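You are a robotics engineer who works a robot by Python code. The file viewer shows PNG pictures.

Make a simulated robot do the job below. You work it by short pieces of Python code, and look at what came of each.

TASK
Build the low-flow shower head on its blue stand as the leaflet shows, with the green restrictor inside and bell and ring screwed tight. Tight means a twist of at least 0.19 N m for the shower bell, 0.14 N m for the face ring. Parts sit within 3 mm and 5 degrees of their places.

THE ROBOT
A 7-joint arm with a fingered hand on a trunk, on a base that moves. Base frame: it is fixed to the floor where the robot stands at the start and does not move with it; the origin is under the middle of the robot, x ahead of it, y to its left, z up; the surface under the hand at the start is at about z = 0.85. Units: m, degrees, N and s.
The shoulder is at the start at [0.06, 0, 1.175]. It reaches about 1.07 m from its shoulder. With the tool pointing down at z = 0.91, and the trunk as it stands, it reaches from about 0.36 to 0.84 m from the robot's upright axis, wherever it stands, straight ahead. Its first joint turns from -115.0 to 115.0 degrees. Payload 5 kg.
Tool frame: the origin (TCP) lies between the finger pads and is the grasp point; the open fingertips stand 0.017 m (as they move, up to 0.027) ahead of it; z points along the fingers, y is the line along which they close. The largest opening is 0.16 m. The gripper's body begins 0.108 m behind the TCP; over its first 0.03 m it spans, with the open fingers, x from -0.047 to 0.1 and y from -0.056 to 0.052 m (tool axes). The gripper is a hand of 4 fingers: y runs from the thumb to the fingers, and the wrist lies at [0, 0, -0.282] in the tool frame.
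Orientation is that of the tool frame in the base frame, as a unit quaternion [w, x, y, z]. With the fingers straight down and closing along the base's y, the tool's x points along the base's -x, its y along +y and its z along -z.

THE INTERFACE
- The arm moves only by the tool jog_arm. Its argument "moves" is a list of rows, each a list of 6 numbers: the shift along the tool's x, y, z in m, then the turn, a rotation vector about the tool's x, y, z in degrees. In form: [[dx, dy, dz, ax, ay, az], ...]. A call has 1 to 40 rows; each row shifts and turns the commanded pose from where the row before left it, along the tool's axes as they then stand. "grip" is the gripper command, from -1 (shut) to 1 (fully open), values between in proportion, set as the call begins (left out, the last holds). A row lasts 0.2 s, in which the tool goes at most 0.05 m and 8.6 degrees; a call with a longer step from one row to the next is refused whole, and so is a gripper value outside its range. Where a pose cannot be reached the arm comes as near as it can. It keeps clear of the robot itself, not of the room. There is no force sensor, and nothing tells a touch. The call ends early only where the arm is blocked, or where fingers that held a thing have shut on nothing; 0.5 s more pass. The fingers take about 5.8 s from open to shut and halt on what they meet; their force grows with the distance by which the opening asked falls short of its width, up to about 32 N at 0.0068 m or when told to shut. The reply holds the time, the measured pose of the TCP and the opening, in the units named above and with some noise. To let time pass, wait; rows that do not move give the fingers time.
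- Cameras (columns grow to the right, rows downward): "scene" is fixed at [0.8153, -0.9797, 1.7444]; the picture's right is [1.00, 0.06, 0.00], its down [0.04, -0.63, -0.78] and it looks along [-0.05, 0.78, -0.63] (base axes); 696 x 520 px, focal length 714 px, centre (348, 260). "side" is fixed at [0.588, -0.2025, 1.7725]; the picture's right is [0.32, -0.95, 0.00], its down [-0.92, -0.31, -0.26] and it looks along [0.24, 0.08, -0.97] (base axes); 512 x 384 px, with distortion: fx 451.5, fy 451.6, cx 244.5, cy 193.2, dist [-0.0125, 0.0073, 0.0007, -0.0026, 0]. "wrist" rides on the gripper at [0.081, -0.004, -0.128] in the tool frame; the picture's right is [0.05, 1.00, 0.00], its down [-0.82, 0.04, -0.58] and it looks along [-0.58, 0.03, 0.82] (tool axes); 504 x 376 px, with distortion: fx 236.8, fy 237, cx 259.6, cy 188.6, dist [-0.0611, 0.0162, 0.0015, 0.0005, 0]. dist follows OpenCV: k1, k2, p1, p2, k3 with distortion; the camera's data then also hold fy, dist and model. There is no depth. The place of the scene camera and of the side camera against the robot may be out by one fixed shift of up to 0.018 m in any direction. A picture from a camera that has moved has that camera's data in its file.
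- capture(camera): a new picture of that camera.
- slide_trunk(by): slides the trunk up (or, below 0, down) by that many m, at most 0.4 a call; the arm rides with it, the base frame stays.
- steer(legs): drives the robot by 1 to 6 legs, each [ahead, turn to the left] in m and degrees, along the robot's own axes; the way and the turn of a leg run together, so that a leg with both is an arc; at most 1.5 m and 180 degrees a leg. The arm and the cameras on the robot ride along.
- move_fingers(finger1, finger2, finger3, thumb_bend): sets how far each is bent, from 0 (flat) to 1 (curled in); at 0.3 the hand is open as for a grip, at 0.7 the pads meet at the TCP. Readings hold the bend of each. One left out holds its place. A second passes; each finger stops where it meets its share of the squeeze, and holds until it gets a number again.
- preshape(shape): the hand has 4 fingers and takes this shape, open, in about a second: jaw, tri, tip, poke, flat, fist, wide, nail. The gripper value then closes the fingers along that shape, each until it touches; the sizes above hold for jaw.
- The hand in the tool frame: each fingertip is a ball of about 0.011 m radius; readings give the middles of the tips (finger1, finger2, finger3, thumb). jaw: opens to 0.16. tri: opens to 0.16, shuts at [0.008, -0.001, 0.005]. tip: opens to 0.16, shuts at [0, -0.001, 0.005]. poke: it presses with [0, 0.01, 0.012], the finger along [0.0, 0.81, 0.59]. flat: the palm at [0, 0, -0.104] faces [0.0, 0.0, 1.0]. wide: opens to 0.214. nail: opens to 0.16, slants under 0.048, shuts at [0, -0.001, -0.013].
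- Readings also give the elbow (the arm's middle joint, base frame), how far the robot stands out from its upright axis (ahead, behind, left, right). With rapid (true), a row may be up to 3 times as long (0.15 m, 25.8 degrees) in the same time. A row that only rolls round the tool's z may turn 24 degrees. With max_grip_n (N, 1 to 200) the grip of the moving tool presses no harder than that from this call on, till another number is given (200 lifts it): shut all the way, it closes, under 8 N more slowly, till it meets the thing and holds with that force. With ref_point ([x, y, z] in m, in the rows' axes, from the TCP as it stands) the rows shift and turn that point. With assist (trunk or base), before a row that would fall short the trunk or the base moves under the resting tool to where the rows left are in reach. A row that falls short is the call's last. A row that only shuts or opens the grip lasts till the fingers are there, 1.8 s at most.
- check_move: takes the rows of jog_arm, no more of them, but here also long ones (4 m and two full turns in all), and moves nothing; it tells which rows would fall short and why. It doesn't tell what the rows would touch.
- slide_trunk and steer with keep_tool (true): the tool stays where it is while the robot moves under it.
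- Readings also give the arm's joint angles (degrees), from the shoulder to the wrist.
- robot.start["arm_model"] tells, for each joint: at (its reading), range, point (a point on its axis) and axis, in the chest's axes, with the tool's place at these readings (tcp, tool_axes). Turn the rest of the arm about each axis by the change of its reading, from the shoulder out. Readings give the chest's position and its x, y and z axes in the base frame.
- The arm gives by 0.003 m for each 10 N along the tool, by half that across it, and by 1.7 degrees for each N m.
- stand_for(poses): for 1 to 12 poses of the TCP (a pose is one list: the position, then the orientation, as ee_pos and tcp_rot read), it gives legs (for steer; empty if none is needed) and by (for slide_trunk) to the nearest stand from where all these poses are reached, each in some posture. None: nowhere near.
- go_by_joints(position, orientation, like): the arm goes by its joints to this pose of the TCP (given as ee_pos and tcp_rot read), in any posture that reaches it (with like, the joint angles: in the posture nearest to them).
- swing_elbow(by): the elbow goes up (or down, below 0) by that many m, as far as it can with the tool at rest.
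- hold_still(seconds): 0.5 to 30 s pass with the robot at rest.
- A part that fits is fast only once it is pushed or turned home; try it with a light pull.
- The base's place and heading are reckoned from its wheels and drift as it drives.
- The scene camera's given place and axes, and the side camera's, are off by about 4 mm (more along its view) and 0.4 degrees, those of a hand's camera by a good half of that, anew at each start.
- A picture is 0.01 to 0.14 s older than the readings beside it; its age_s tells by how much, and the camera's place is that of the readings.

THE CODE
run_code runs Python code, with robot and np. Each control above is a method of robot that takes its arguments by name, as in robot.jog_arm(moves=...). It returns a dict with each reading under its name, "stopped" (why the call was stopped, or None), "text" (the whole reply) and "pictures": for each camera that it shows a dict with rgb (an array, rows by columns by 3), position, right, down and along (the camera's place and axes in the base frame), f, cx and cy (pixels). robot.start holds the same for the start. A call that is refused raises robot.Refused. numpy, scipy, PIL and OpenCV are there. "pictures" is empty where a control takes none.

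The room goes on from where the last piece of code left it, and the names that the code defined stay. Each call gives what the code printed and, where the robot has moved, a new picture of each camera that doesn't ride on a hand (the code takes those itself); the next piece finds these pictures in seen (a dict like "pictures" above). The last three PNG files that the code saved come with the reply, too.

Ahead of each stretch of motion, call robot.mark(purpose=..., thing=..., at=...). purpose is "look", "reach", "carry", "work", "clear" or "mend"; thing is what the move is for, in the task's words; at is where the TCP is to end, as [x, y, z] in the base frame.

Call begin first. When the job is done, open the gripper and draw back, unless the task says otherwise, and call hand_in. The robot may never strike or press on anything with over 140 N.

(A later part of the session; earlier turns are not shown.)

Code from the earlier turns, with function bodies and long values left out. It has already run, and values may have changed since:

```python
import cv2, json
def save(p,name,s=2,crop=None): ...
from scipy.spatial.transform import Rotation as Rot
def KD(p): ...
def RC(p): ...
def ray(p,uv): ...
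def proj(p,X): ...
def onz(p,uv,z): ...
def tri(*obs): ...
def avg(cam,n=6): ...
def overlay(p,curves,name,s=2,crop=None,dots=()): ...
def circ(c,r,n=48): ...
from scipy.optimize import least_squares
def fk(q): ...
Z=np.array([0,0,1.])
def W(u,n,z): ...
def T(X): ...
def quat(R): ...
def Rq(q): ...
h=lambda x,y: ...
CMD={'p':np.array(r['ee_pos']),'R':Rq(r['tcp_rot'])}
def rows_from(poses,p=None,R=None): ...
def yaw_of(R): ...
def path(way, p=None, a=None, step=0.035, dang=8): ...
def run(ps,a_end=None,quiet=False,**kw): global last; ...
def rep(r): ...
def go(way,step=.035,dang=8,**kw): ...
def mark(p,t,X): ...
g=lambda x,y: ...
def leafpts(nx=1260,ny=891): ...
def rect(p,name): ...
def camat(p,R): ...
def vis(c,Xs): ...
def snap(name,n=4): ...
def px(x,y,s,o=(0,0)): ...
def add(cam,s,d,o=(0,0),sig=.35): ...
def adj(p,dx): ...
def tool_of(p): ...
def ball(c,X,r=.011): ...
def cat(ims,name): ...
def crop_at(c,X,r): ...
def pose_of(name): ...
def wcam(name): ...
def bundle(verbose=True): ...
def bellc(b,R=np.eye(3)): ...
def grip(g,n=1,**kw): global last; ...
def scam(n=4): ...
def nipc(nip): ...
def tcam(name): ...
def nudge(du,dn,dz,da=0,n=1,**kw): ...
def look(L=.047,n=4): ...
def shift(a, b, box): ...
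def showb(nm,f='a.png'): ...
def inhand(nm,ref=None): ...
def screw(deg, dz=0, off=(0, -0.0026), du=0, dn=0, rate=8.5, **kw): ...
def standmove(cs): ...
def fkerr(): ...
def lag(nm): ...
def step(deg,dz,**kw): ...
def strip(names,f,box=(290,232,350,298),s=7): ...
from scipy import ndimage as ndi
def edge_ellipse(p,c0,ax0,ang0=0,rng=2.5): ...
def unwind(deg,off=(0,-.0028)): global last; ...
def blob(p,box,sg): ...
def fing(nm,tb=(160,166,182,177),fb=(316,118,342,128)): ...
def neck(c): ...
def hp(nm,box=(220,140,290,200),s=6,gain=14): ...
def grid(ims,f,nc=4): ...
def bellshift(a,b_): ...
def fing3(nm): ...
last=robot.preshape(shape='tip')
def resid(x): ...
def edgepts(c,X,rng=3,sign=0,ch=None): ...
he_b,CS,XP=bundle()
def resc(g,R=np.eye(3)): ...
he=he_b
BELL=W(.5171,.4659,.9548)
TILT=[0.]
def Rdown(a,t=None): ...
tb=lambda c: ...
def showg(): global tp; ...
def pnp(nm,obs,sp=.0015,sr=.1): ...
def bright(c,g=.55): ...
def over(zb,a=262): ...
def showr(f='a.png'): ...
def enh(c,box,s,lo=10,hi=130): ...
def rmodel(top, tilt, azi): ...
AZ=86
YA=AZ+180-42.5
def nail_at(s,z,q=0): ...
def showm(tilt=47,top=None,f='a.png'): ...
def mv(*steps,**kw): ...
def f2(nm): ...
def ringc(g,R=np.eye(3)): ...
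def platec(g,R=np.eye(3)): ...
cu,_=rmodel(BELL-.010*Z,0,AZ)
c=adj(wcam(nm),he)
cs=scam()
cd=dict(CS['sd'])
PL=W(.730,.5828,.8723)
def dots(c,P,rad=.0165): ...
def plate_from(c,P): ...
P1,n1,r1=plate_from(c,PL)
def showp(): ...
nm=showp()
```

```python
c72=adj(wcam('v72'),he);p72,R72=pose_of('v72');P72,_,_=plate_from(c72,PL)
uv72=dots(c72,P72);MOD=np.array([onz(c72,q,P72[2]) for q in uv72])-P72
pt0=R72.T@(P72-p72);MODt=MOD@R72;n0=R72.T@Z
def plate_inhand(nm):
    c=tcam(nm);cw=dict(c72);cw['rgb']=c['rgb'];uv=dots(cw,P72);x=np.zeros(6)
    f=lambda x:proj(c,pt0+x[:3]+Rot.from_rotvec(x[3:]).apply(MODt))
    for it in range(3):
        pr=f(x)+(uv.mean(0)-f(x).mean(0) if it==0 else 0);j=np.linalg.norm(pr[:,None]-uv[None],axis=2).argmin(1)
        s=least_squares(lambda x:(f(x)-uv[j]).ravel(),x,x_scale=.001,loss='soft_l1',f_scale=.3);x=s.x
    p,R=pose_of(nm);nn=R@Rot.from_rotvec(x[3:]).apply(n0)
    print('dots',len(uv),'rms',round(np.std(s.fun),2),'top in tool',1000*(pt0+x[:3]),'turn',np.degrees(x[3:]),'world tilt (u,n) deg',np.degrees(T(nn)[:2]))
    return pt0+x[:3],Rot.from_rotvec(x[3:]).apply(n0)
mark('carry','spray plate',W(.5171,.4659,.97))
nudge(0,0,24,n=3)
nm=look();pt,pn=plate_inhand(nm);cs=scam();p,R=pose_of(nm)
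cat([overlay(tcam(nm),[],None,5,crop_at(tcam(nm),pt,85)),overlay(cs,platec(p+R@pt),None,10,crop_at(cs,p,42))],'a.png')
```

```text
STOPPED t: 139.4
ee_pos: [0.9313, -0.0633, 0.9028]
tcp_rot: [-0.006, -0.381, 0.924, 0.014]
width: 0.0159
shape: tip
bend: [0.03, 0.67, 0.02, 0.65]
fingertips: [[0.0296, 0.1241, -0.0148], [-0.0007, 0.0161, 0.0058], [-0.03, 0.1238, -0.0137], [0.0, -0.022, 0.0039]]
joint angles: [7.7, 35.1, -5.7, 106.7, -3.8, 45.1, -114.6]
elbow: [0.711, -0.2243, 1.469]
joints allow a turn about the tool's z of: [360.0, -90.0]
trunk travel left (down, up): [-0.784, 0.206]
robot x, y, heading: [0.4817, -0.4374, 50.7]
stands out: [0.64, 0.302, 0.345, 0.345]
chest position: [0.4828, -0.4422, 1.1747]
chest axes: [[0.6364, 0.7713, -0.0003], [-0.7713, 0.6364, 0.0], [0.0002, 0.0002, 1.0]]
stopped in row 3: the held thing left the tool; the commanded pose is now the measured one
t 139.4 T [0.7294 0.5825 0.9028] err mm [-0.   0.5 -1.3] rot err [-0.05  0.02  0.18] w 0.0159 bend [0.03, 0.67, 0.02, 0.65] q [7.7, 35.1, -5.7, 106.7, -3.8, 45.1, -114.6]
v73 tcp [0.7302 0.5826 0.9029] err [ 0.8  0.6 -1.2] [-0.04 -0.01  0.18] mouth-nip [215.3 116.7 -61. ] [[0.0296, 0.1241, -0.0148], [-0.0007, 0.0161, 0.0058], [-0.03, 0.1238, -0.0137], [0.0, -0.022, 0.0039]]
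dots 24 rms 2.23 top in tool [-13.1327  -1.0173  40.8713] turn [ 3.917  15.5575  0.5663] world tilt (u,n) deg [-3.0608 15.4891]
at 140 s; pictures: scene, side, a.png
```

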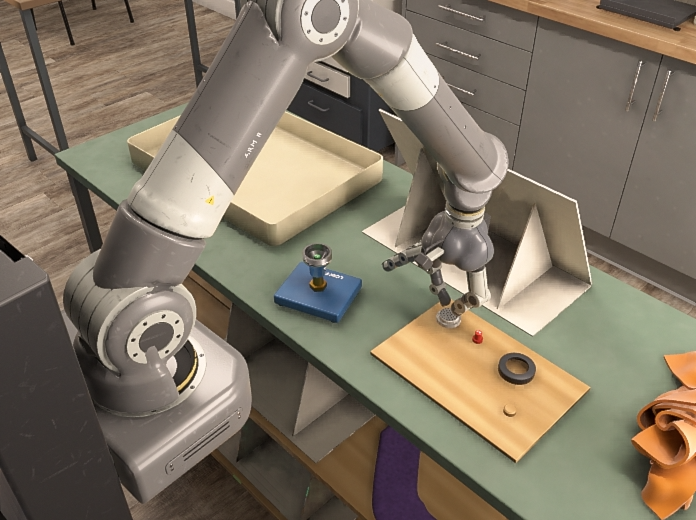

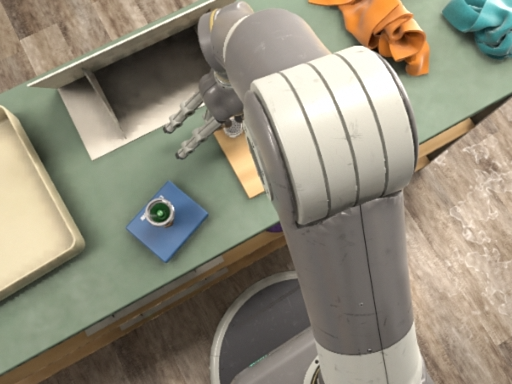

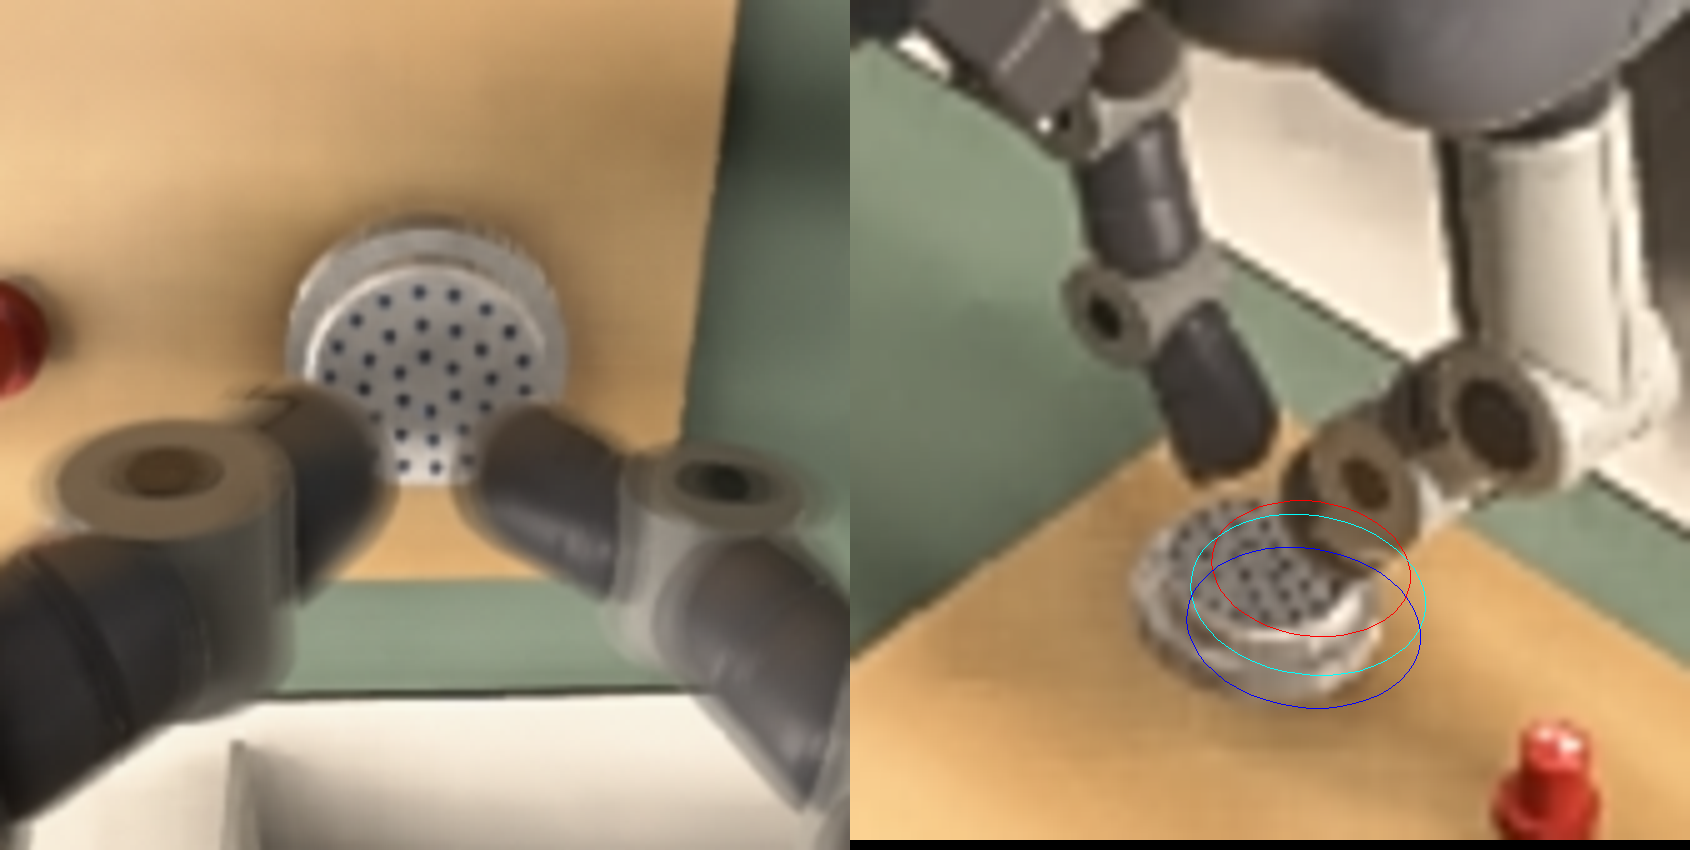

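```python
CMD['p']=np.array(last['ee_pos']);CMD['R']=Rq(last['tcp_rot'])
mark('mend','spray plate',W(.7298,.5822,.8825))
grip(-.36,1)
print(last['text'])
def plate_rel(nm):
    c=adj(wcam(nm),he);p,R=pose_of(nm);P1,n1,r1=plate_from(c,PL)
    k=.011155/r1.mean();P2=c['position']+(P1-c['position'])*k
    print('plate',T(P1),n1,round(k,4),'in tool by reading',1000*R.T@(P1-p),'by scale',1000*R.T@(P2-p));return P1
nm=look();P1=plate_rel(nm)
```

```text
t 140.7 T [0.7293 0.5823 0.9027] err mm [-0.1 -0.2 -0.1] rot err [0. 0. 0.] w 0.0508 bend [0.02, 0.57, 0.01, 0.57] q [7.7, 35.1, -5.7, 106.7, -3.8, 45.1, -114.6]
None [[0.0305, 0.1238, -0.0142], [-0.0002, 0.0359, 0.0062], [-0.0303, 0.1244, -0.0147], [-0.0005, -0.0388, 0.0035]]
t: 140.7
ee_pos: [0.9311, -0.0634, 0.9027]
tcp_rot: [-0.006, -0.381, 0.924, 0.014]
width: 0.0508
shape: tip
bend: [0.02, 0.57, 0.01, 0.57]
fingertips: [[0.0305, 0.1238, -0.0142], [-0.0002, 0.0359, 0.0062], [-0.0303, 0.1244, -0.0147], [-0.0005, -0.0388, 0.0035]]
joint angles: [7.7, 35.1, -5.7, 106.7, -3.8, 45.1, -114.6]
elbow: [0.71, -0.222, 1.4707]
joints allow a turn about the tool's z of: [360.0, -90.0]
trunk travel left (down, up): [-0.784, 0.206]
robot x, y, heading: [0.4817, -0.4374, 50.7]
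stands out: [0.64, 0.302, 0.345, 0.345]
chest position: [0.4826, -0.4424, 1.1747]
chest axes: [[0.6364, 0.7713, -0.0001], [-0.7713, 0.6364, 0.0], [0.0, 0.0001, 1.0]]
v74 tcp [0.7302 0.5824 0.9029] err [ 0.8 -0.1  0.1] [ 0.01 -0.02  0.  ] mouth-nip [215.2 116.5 -61.1] [[0.0305, 0.1238, -0.0142], [-0.0002, 0.0359, 0.0062], [-0.0303, 0.1244, -0.0147], [-0.0005, -0.0388, 0.0035]]
plate [0.7313 0.5818 0.8723] 36 1.0033 in tool by reading [ 0.5764 -2.1134 30.5051] by scale [ 0.3136 -2.1099 31.0264]
at 141 s; pictures: scene, side
```

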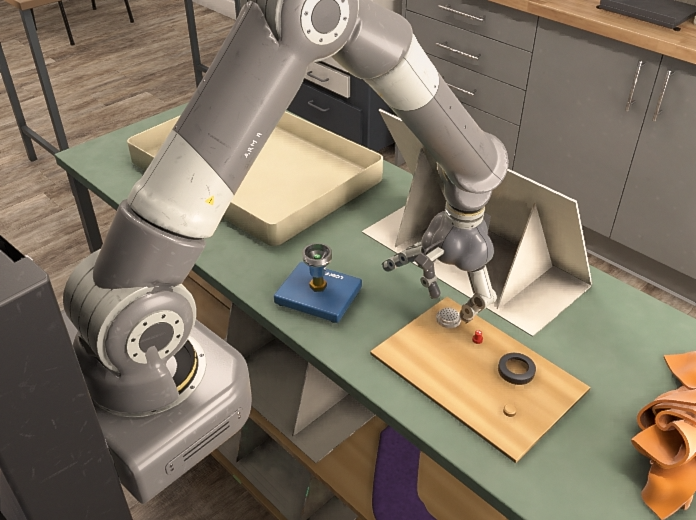

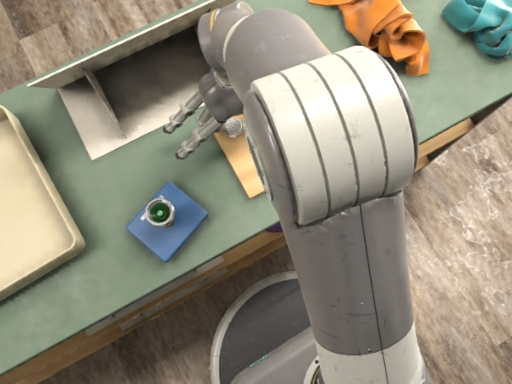

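```python
nm=look()
print(nm, pose_of(nm))
print(T(pose_of(nm)[0]))
try:
    print(plate_rel(nm))
except Exception as e:
    print('err',e)
import inspect
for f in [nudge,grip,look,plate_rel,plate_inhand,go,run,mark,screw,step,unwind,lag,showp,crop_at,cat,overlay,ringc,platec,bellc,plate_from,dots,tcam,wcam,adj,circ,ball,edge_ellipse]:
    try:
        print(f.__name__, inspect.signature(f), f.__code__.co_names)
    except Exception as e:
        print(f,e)
```

```text
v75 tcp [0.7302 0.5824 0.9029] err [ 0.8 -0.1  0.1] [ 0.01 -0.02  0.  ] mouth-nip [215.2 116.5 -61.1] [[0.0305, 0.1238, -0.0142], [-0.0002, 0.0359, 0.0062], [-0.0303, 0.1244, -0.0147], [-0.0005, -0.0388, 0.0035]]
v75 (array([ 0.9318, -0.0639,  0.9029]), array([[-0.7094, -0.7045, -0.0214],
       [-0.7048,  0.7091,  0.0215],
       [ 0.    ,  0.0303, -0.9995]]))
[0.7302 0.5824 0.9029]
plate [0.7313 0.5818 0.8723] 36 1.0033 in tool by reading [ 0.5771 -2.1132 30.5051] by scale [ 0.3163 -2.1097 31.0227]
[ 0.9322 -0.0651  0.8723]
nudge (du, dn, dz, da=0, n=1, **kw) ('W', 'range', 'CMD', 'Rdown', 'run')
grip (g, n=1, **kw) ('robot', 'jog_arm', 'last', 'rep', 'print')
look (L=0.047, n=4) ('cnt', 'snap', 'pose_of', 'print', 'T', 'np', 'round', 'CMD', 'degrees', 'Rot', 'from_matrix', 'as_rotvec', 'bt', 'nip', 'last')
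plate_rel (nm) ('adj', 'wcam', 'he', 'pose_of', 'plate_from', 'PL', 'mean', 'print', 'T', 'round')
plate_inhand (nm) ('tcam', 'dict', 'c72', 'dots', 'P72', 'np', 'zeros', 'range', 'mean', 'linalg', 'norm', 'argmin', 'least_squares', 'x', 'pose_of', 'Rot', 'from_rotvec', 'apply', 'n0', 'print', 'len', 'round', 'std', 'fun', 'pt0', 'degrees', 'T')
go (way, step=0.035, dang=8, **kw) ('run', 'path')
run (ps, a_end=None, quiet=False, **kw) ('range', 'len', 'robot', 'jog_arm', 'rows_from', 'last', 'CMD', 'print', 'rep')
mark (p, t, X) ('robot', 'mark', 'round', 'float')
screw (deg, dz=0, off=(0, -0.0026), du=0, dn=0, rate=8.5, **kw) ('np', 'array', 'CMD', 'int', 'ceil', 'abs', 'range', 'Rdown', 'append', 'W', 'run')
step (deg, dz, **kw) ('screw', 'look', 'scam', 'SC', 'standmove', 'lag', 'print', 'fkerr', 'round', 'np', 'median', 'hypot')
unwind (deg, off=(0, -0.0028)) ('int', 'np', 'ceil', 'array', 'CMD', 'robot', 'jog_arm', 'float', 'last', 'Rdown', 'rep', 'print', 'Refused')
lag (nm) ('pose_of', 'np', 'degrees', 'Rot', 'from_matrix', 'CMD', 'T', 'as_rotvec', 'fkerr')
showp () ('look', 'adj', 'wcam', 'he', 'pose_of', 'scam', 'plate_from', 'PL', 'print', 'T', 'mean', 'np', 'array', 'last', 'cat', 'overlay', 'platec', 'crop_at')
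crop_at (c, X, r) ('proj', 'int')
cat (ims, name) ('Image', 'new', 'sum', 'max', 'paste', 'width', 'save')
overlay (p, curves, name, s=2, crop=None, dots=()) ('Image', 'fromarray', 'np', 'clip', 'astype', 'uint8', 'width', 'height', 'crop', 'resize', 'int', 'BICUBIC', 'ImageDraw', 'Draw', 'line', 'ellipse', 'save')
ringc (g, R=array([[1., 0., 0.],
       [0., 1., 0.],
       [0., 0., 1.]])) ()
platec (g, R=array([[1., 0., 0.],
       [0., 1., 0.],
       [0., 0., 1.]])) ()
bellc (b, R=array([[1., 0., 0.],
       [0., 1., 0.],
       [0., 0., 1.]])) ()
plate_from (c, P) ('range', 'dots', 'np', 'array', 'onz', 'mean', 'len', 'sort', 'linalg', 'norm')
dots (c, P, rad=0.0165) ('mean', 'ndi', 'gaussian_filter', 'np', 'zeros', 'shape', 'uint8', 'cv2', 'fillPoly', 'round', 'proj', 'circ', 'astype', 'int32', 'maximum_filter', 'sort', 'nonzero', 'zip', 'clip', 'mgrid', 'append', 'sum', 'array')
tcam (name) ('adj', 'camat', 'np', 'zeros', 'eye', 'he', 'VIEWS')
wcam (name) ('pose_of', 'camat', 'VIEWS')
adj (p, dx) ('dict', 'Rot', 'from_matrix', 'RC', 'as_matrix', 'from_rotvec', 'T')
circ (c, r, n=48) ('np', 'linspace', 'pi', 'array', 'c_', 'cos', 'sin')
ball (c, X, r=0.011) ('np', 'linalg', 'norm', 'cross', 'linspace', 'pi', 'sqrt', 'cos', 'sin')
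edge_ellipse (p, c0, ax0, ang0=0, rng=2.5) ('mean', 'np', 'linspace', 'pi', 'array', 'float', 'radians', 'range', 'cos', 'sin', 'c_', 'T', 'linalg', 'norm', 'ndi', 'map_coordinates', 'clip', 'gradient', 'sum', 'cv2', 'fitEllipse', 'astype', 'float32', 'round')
at 141 s; pictures: none, as the robot has not moved
```

```python
showp()
```

```text
v76 tcp [0.7302 0.5824 0.9029] err [ 0.8 -0.1  0.1] [ 0.01 -0.02  0.  ] mouth-nip [215.2 116.5 -61.1] [[0.0305, 0.1238, -0.0142], [-0.0002, 0.0359, 0.0062], [-0.0303, 0.1244, -0.0147], [-0.0005, -0.0388, 0.0035]]
plate [0.7313 0.5818 0.8723] 36 0.01111833095129665 in tool [ 0.0006 -0.0021  0.0305]
tips z 0.8964454427829605 0.8961828882421891
at 141 s; pictures: a.png
```

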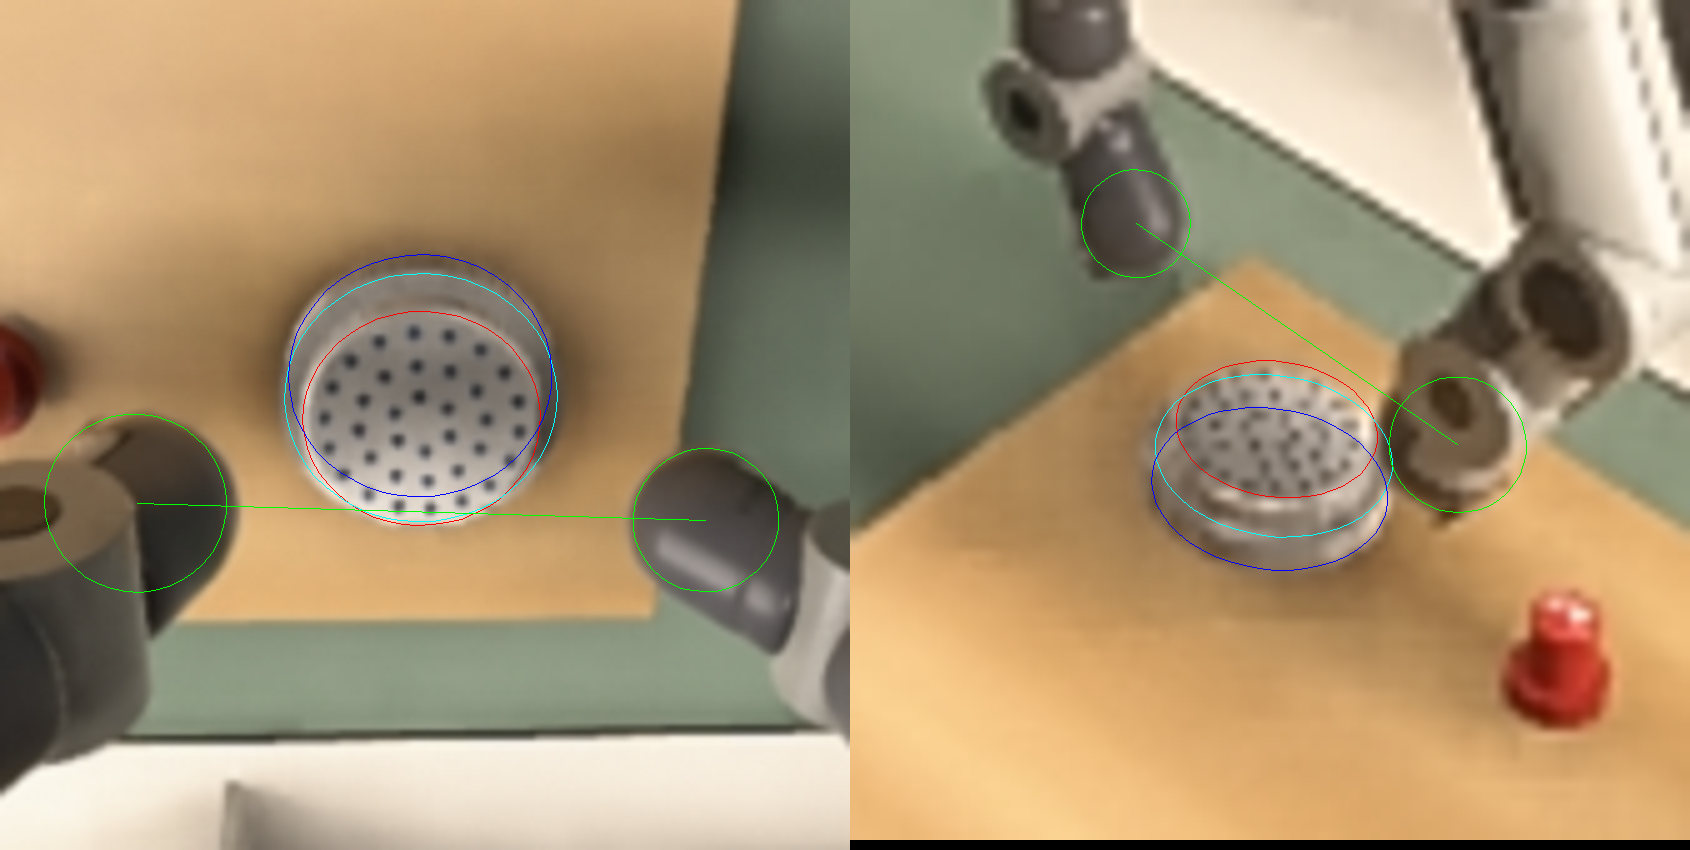

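```python
mark('mend','spray plate',W(.731,.582,.8822))
nudge(0.6,-0.4,-20.7,n=2)
nm=look(); plate_rel(nm); showp()
```

```text
t 141.5 T [0.7288 0.5835 0.8816] err mm [-1.2  1.3 -0.5] rot err [-0.05  0.02  0.18] w 0.051 bend [0.02, 0.57, 0.01, 0.57] q [8.1, 37.4, -5.2, 106.6, -2.9, 42.5, -114.1]
v77 tcp [0.7288 0.583  0.8822] err [-1.2  0.9  0.1] [-0.01  0.07  0.16] mouth-nip [213.9 117.1 -81.7] [[0.0305, 0.1238, -0.0142], [-0.0002, 0.0359, 0.0062], [-0.0303, 0.1244, -0.0147], [-0.0005, -0.0388, 0.0035]]
plate [0.7301 0.5822 0.8723] 36 1.002 in tool by reading [ 0.7805 -1.5862  9.9017] by scale [ 0.6225 -1.583  10.1748]
v78 tcp [0.7288 0.583  0.8822] err [-1.2  0.9  0.1] [-0.01  0.07  0.16] mouth-nip [213.9 117.1 -81.7] [[0.0305, 0.1238, -0.0142], [-0.0002, 0.0359, 0.0062], [-0.0303, 0.1244, -0.0147], [-0.0005, -0.0388, 0.0035]]
plate [0.7301 0.5822 0.8723] 36 0.011133449141616474 in tool [ 0.0008 -0.0016  0.0099]
tips z 0.87581805128296 0.8755883876103019
at 142 s; pictures: scene, side, a.png
```

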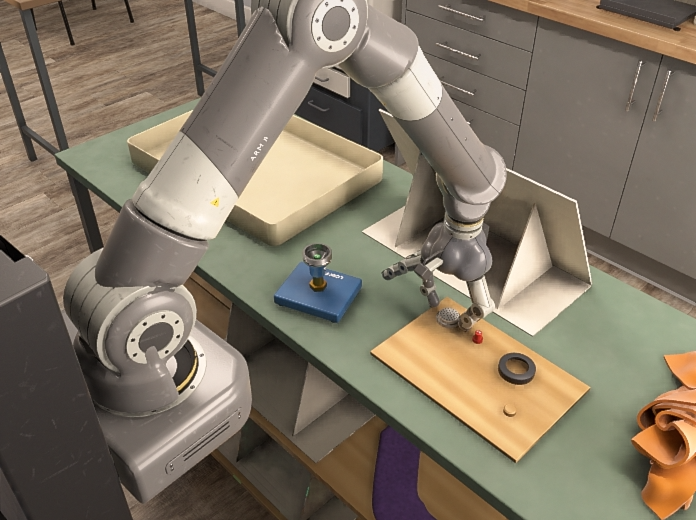

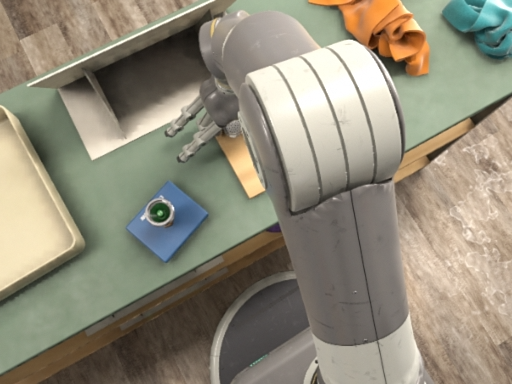

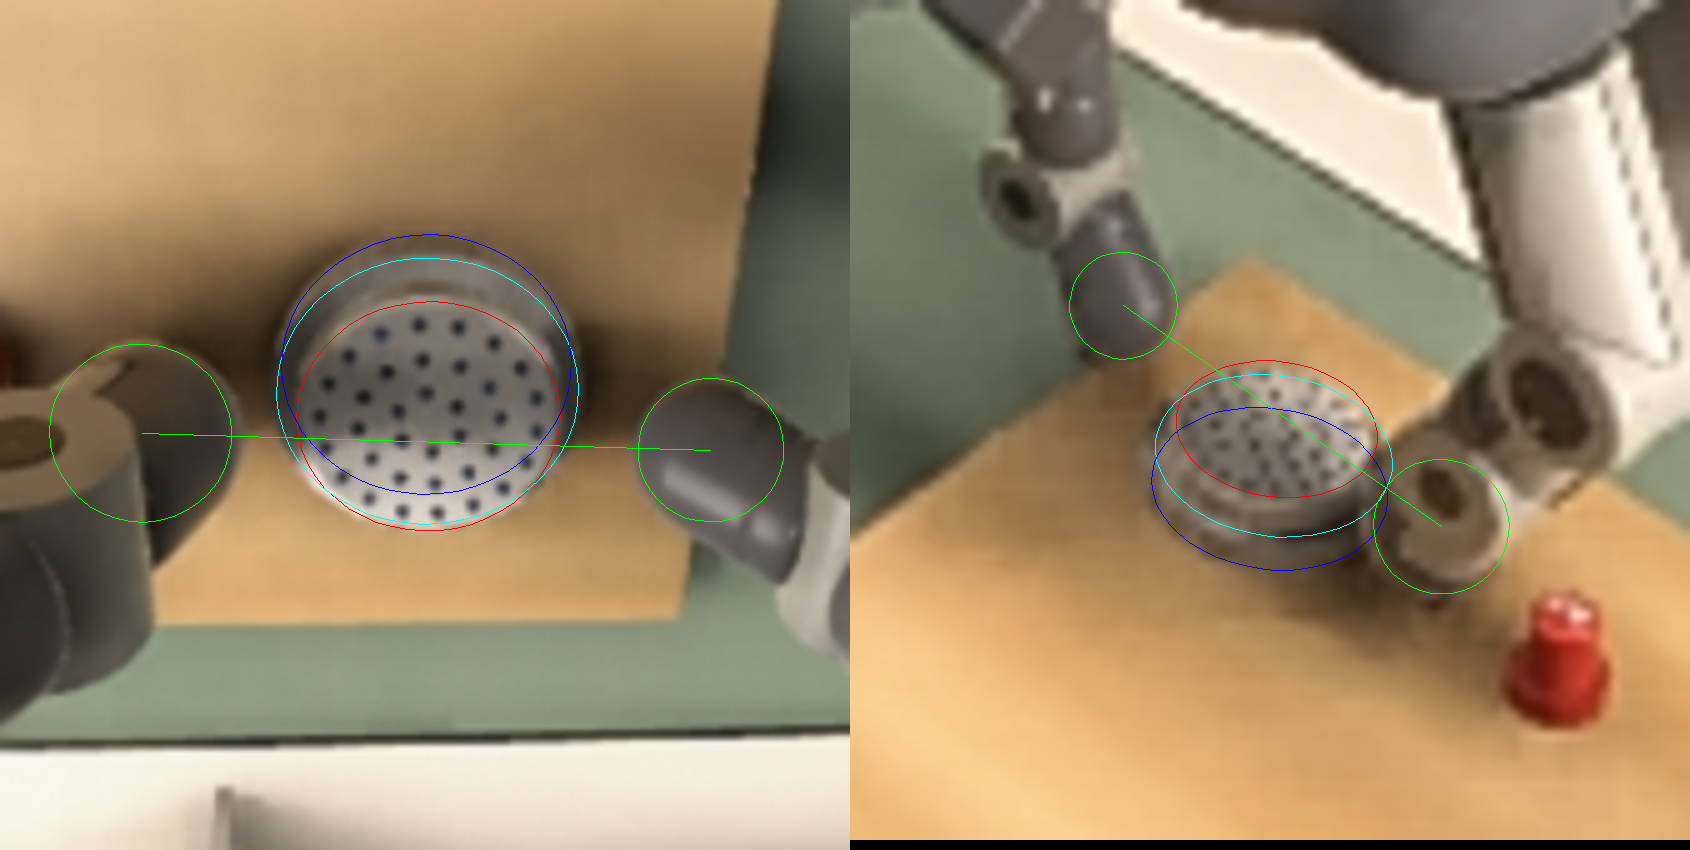

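```python
grip(-1,2,max_grip_n=5)
nm=look(); plate_rel(nm); showp()
```

```text
t 143.4 T [0.7289 0.5832 0.8821] err mm [-1.1  1.1  0. ] rot err [-0.05  0.02  0.18] w 0.0297 bend [0.16, 0.64, 0.15, 0.62] q [8.1, 37.3, -5.2, 106.7, -2.9, 42.5, -114.1]
None [[0.0291, 0.1068, -0.0031], [-0.0004, 0.0228, 0.0066], [-0.0298, 0.1089, -0.0036], [-0.0004, -0.027, 0.0038]]
v79 tcp [0.7289 0.5828 0.8827] err [-1.1  0.7  0.6] [-0.01  0.05  0.16] mouth-nip [214.  116.9 -81.3] [[0.0291, 0.1068, -0.0031], [-0.0004, 0.0228, 0.0066], [-0.0298, 0.1089, -0.0036], [-0.0004, -0.027, 0.0038]]
plate [0.7292 0.5823 0.8723] 34 1.0201 in tool by reading [ 0.5632 -0.6007 10.416 ] by scale [-1.0333 -0.5488 13.1786]
v80 tcp [0.7289 0.5828 0.8827] err [-1.1  0.7  0.6] [-0.01  0.05  0.16] mouth-nip [214.  116.9 -81.3] [[0.0291, 0.1068, -0.0031], [-0.0004, 0.0228, 0.0066], [-0.0298, 0.1089, -0.0036], [-0.0004, -0.027, 0.0038]]
plate [0.7292 0.5823 0.8723] 34 0.010934353611217236 in tool [ 0.0006 -0.0006  0.0104]
tips z 0.8759139821626661 0.8764238609277349
at 143 s; pictures: scene, side, a.png
```

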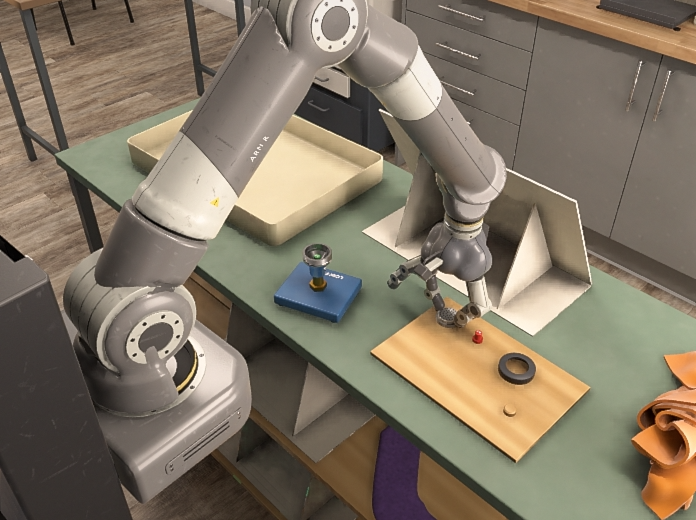

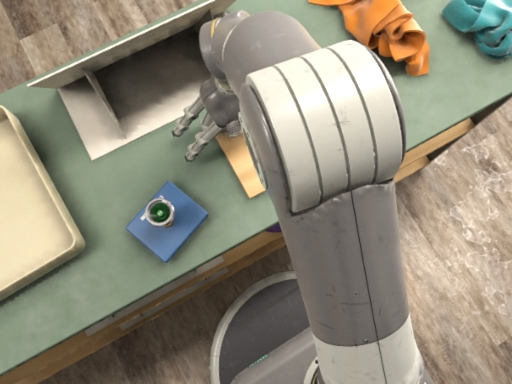

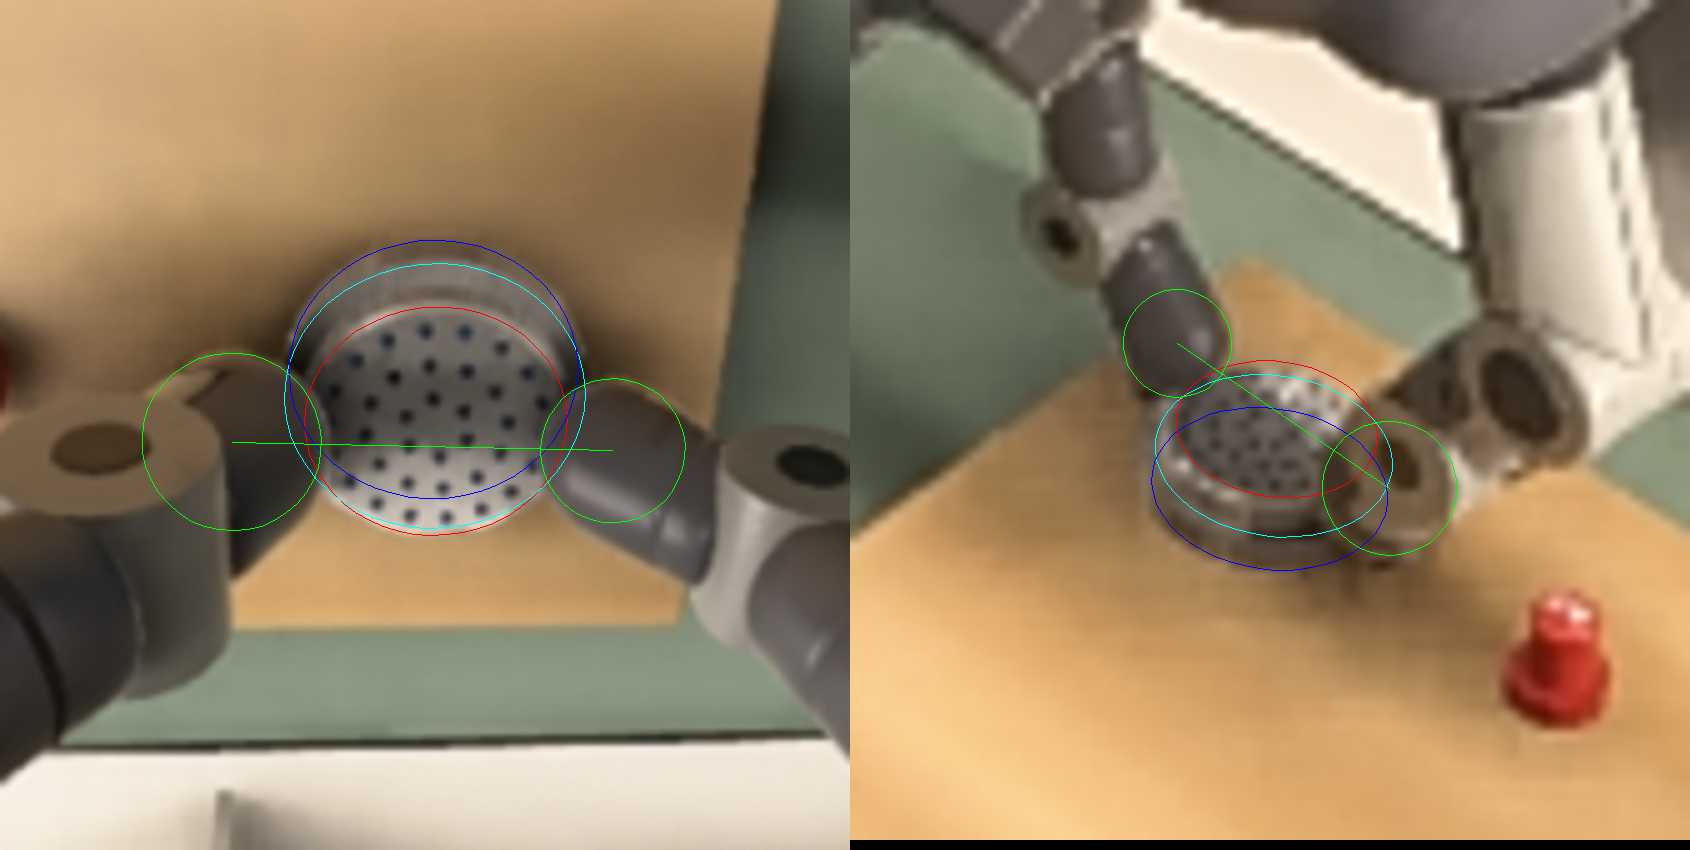

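```python
mark('carry','spray plate',W(.5171,.4659,.975))
nudge(0,0,8,n=4)
print(last['stopped'])
nm=look(); plate_rel(nm); showp()
```

```text
STOPPED t: 144.9
ee_pos: [0.9295, -0.0652, 0.8919]
tcp_rot: [-0.006, -0.381, 0.924, 0.014]
width: 0.0111
shape: tip
bend: [0.02, 0.68, 0.02, 0.66]
fingertips: [[0.0294, 0.1233, -0.0139], [0.0004, 0.014, 0.0056], [-0.03, 0.1242, -0.0142], [0.0008, -0.0195, 0.0046]]
joint angles: [8.2, 36.4, -5.2, 106.8, -3.4, 43.5, -114.3]
elbow: [0.7145, -0.2217, 1.4612]
joints allow a turn about the tool's z of: [360.0, -90.0]
trunk travel left (down, up): [-0.784, 0.206]
robot x, y, heading: [0.4817, -0.4374, 50.7]
stands out: [0.64, 0.302, 0.345, 0.345]
chest position: [0.4826, -0.4424, 1.1747]
chest axes: [[0.6364, 0.7713, 0.0], [-0.7713, 0.6364, -0.0001], [0.0, 0.0001, 1.0]]
stopped in row 4: the held thing left the tool; the commanded pose is now the measured one
t 144.9 T [0.7293 0.5799 0.8919] err mm [-0.6 -2.2  1.8] rot err [-0.05  0.02  0.18] w 0.0111 bend [0.02, 0.68, 0.02, 0.66] q [8.2, 36.4, -5.2, 106.8, -3.4, 43.5, -114.3]
stopped in row 4: the held thing left the tool; the commanded pose is now the measured one
v81 tcp [0.7299 0.5808 0.8913] err [-0.1 -1.3  1.2] [0.01 0.06 0.17] mouth-nip [215.  114.8 -72.7] [[0.0294, 0.1233, -0.0139], [0.0004, 0.014, 0.0056], [-0.03, 0.1242, -0.0142], [0.0008, -0.0195, 0.0046]]
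plate [0.7279 0.5783 0.8723] 25 1.1182 in tool by reading [ 2.5253  1.3332 19.0259] by scale [-6.6153  1.8664 36.261 ]
v82 tcp [0.7299 0.5807 0.8912] err [-0.1 -1.4  1.1] [0.01 0.06 0.16] mouth-nip [215.  114.8 -72.8] [[0.0294, 0.1233, -0.0139], [0.0004, 0.014, 0.0056], [-0.03, 0.1242, -0.0142], [0.0008, -0.0195, 0.0046]]
plate [0.7271 0.5738 0.8723] 20 0.009006194529439283 in tool [0.0071 0.0019 0.019 ]
tips z 0.884113123993281 0.8851247100584009
at 146 s; pictures: scene, side, a.png
```

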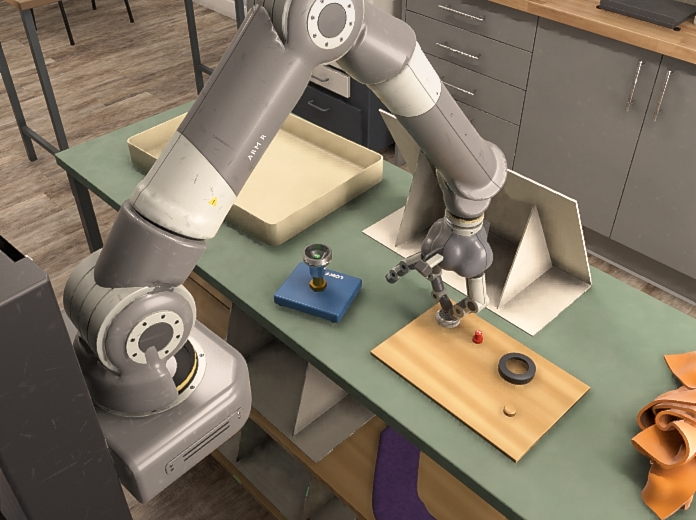

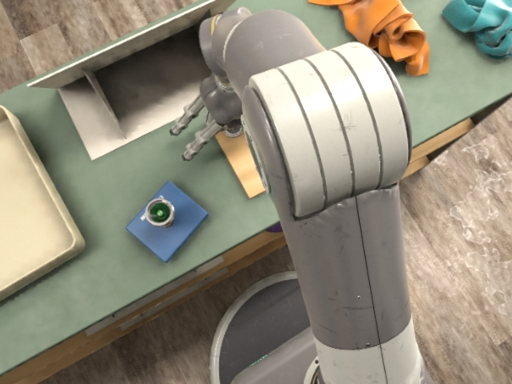

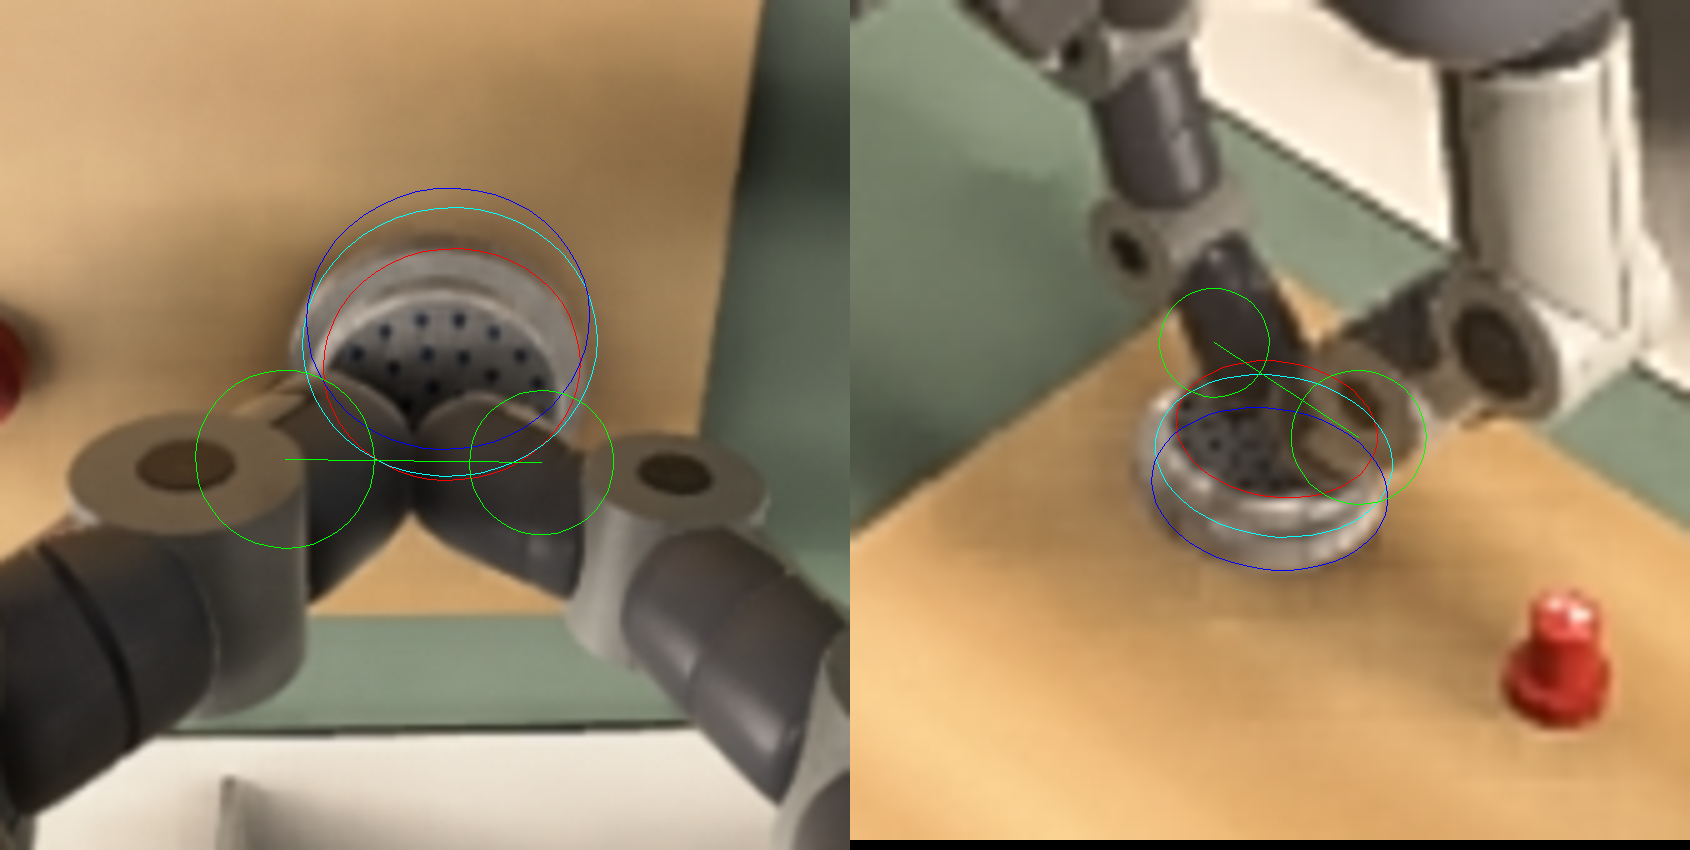

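```python
p,R=pose_of(nm)
CMD['p']=p.copy(); CMD['R']=R.copy(); CMD['a']=225
mark('mend','spray plate',W(.7295,.582,.858))
TILT[0]=0
ps=[(W(.7297,.5815,.908),Rdown(225)),(W(.7297,.582,.922),Rdown(225))]
run(ps,grip=-0.8)
last=robot.preshape(shape='nail'); print(last['text'])
grip(-0.39,3,max_grip_n=200)
nm=look(); plate_rel(nm); showp()
```

```text
t 146.7 T [0.7295 0.5842 0.9232] err mm [-0.2  2.2  1.2] rot err [-0.21 -0.09  0.18] w 0.0142 bend [0.02, 0.66, 0.01, 0.67] q [6.3, 33.2, -6.6, 106.5, -6.3, 47.2, -113.1]
t: 147.6
ee_pos: [0.9325, -0.0622, 0.9229]
tcp_rot: [0.0, -0.381, 0.924, 0.002]
width: 0.1599
shape: nail
bend: [0.02, 0.31, 0.01, 0.32]
fingertips: [[0.0302, 0.1233, -0.0152], [0.0007, 0.09, 0.0071], [-0.0294, 0.1253, -0.0148], [0.0, -0.0882, 0.0055]]
joint angles: [6.3, 33.2, -6.6, 106.4, -6.4, 47.3, -113.0]
elbow: [0.7008, -0.2273, 1.4763]
trunk travel left (down, up): [-0.784, 0.206]
robot x, y, heading: [0.4817, -0.4374, 50.7]
stands out: [0.642, 0.302, 0.345, 0.345]
chest position: [0.4826, -0.4424, 1.1747]
chest axes: [[0.6364, 0.7713, -0.0001], [-0.7713, 0.6364, 0.0], [0.0, 0.0001, 1.0]]
t 150.7 T [0.7295 0.5841 0.9229] err mm [-0.2  2.1  0.9] rot err [-0.21 -0.09  0.18] w 0.0495 bend [0.01, 0.61, 0.02, 0.46] q [6.3, 33.2, -6.6, 106.4, -6.4, 47.3, -113.1]
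None [[0.03, 0.1256, -0.0148], [-0.0004, 0.0345, -0.0115], [-0.0303, 0.1237, -0.014], [0.0001, -0.0368, -0.0127]]
v83 tcp [0.7297 0.5838 0.9228] err [-0.   1.8  0.8] [-0.25 -0.05  0.21] mouth-nip [215.9 118.  -41.2] [[0.03, 0.1256, -0.0148], [-0.0004, 0.0345, -0.0115], [-0.0303, 0.1237, -0.014], [0.0001, -0.0368, -0.0127]]
plate [0.729  0.5814 0.8723] 36 0.9976 in tool by reading [ 2.5542  0.3162 50.4722] by scale [ 2.7427  0.3077 50.0399]
v84 tcp [0.7297 0.5838 0.9228] err [-0.   1.8  0.8] [-0.25 -0.05  0.21] mouth-nip [215.9 118.  -41.2] [[0.03, 0.1256, -0.0148], [-0.0004, 0.0345, -0.0115], [-0.0303, 0.1237, -0.014], [0.0001, -0.0368, -0.0127]]
plate [0.729  0.5814 0.8723] 36 0.011181847843835638 in tool [0.0026 0.0003 0.0505]
tips z 0.9154218447464418 0.9171137451175493
at 151 s; pictures: scene, side, a.png
```

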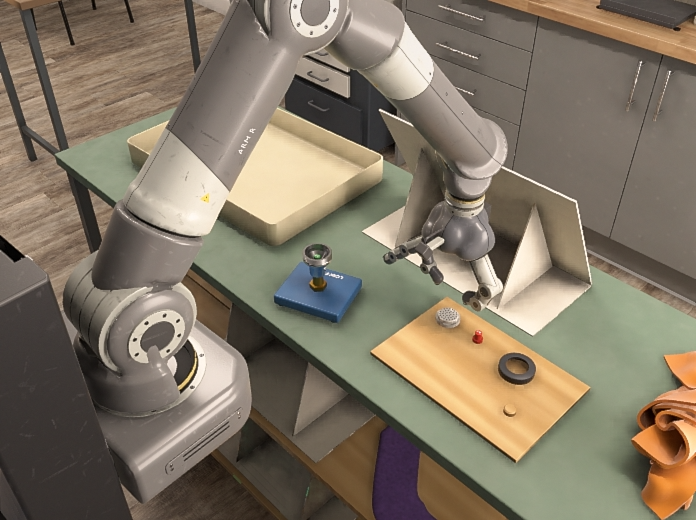

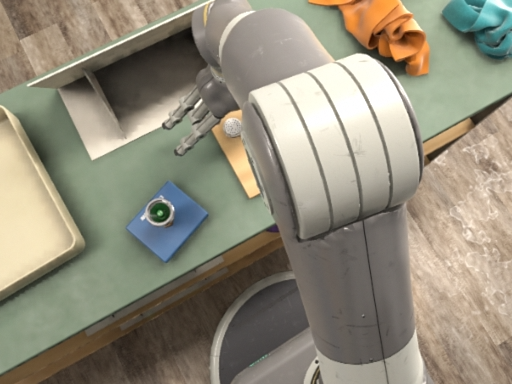

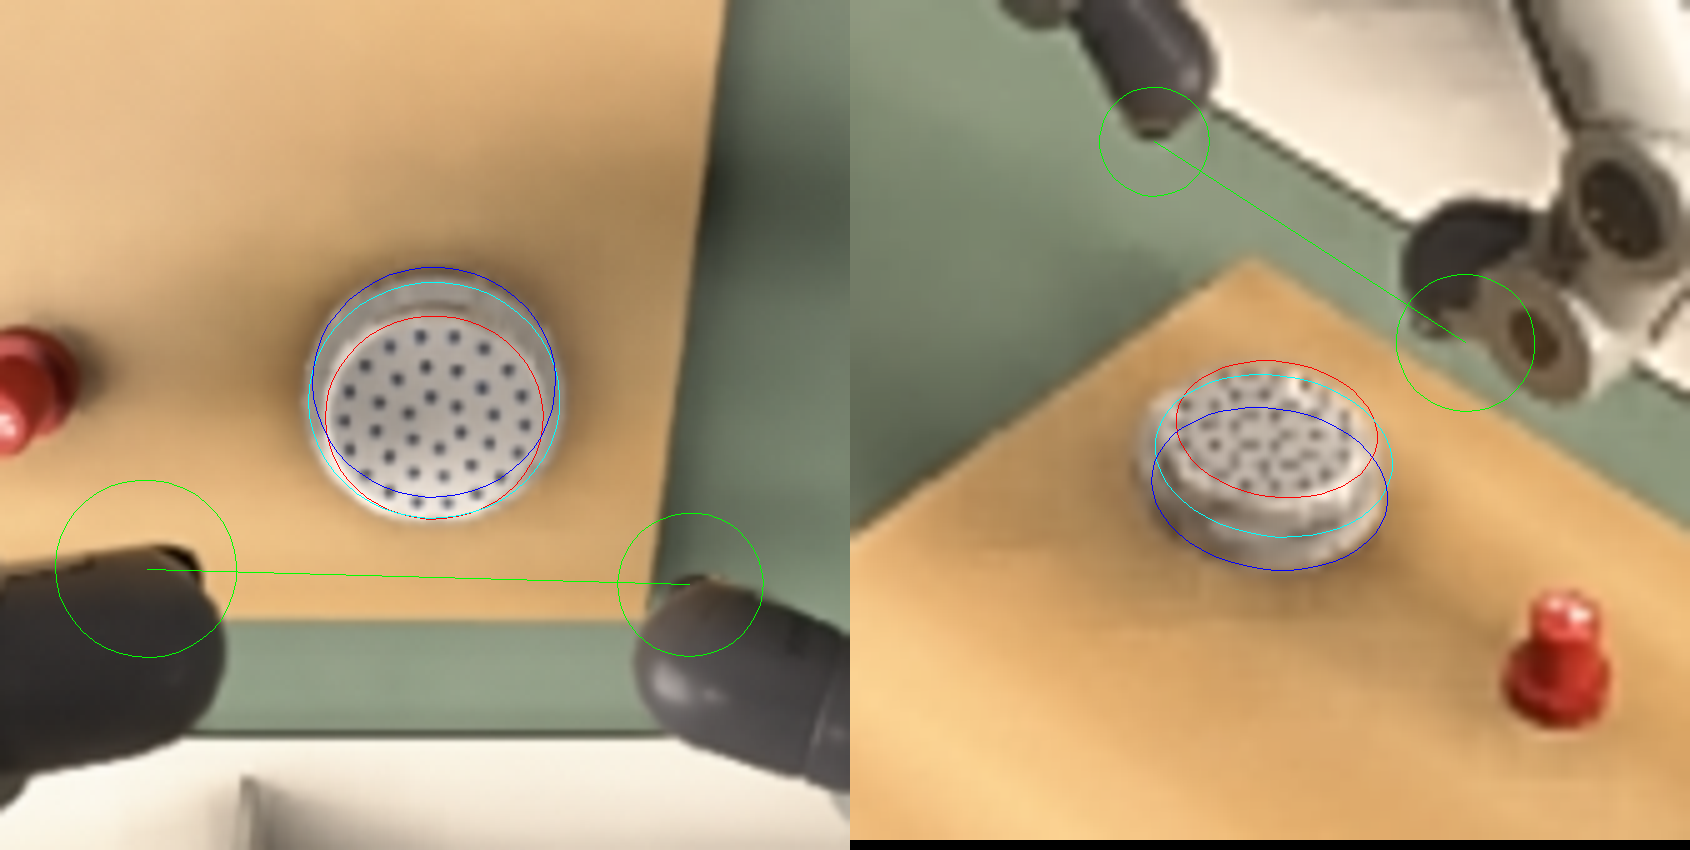

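```python
c=adj(wcam(nm),he); sc=scam(); p,R=pose_of(nm)
ft=np.array(last['fingertips']); X=p+ft@R.T
print([T(x) for x in X])
def tl(x,y,z): return p+R@np.array([x,y,z])
print(type(platec(PL)), platec(PL)[0][1] if isinstance(platec(PL)[0],tuple) else None)
grid=[]
for z in np.arange(-.06,.021,.01): grid.append((np.array([tl(0,y,z) for y in np.linspace(-.11,.11,23)]),'yellow' if abs(z)<1e-6 else 'cyan'))
for y in np.arange(-.11,.111,.01): grid.append((np.array([tl(0,y,z) for z in np.linspace(-.06,.02,9)]),'yellow' if abs(round(y*100))%5==0 else 'cyan'))
a=overlay(c,grid+[(ball(c,X[1]),'lime'),(ball(c,X[3]),'lime')],'a.png',s=3)
b=overlay(sc,grid+[(ball(sc,x),'lime') for x in X],'b.png',s=8,crop=crop_at(sc,tl(0,0,-.02),80))
```

```text
[array([0.6029, 0.5598, 0.9381]), array([0.6953, 0.5859, 0.9344]), array([0.6076, 0.6199, 0.9373]), array([0.7665, 0.582 , 0.9353])]
<class 'list'> red
at 151 s; pictures: a.png, b.png
```

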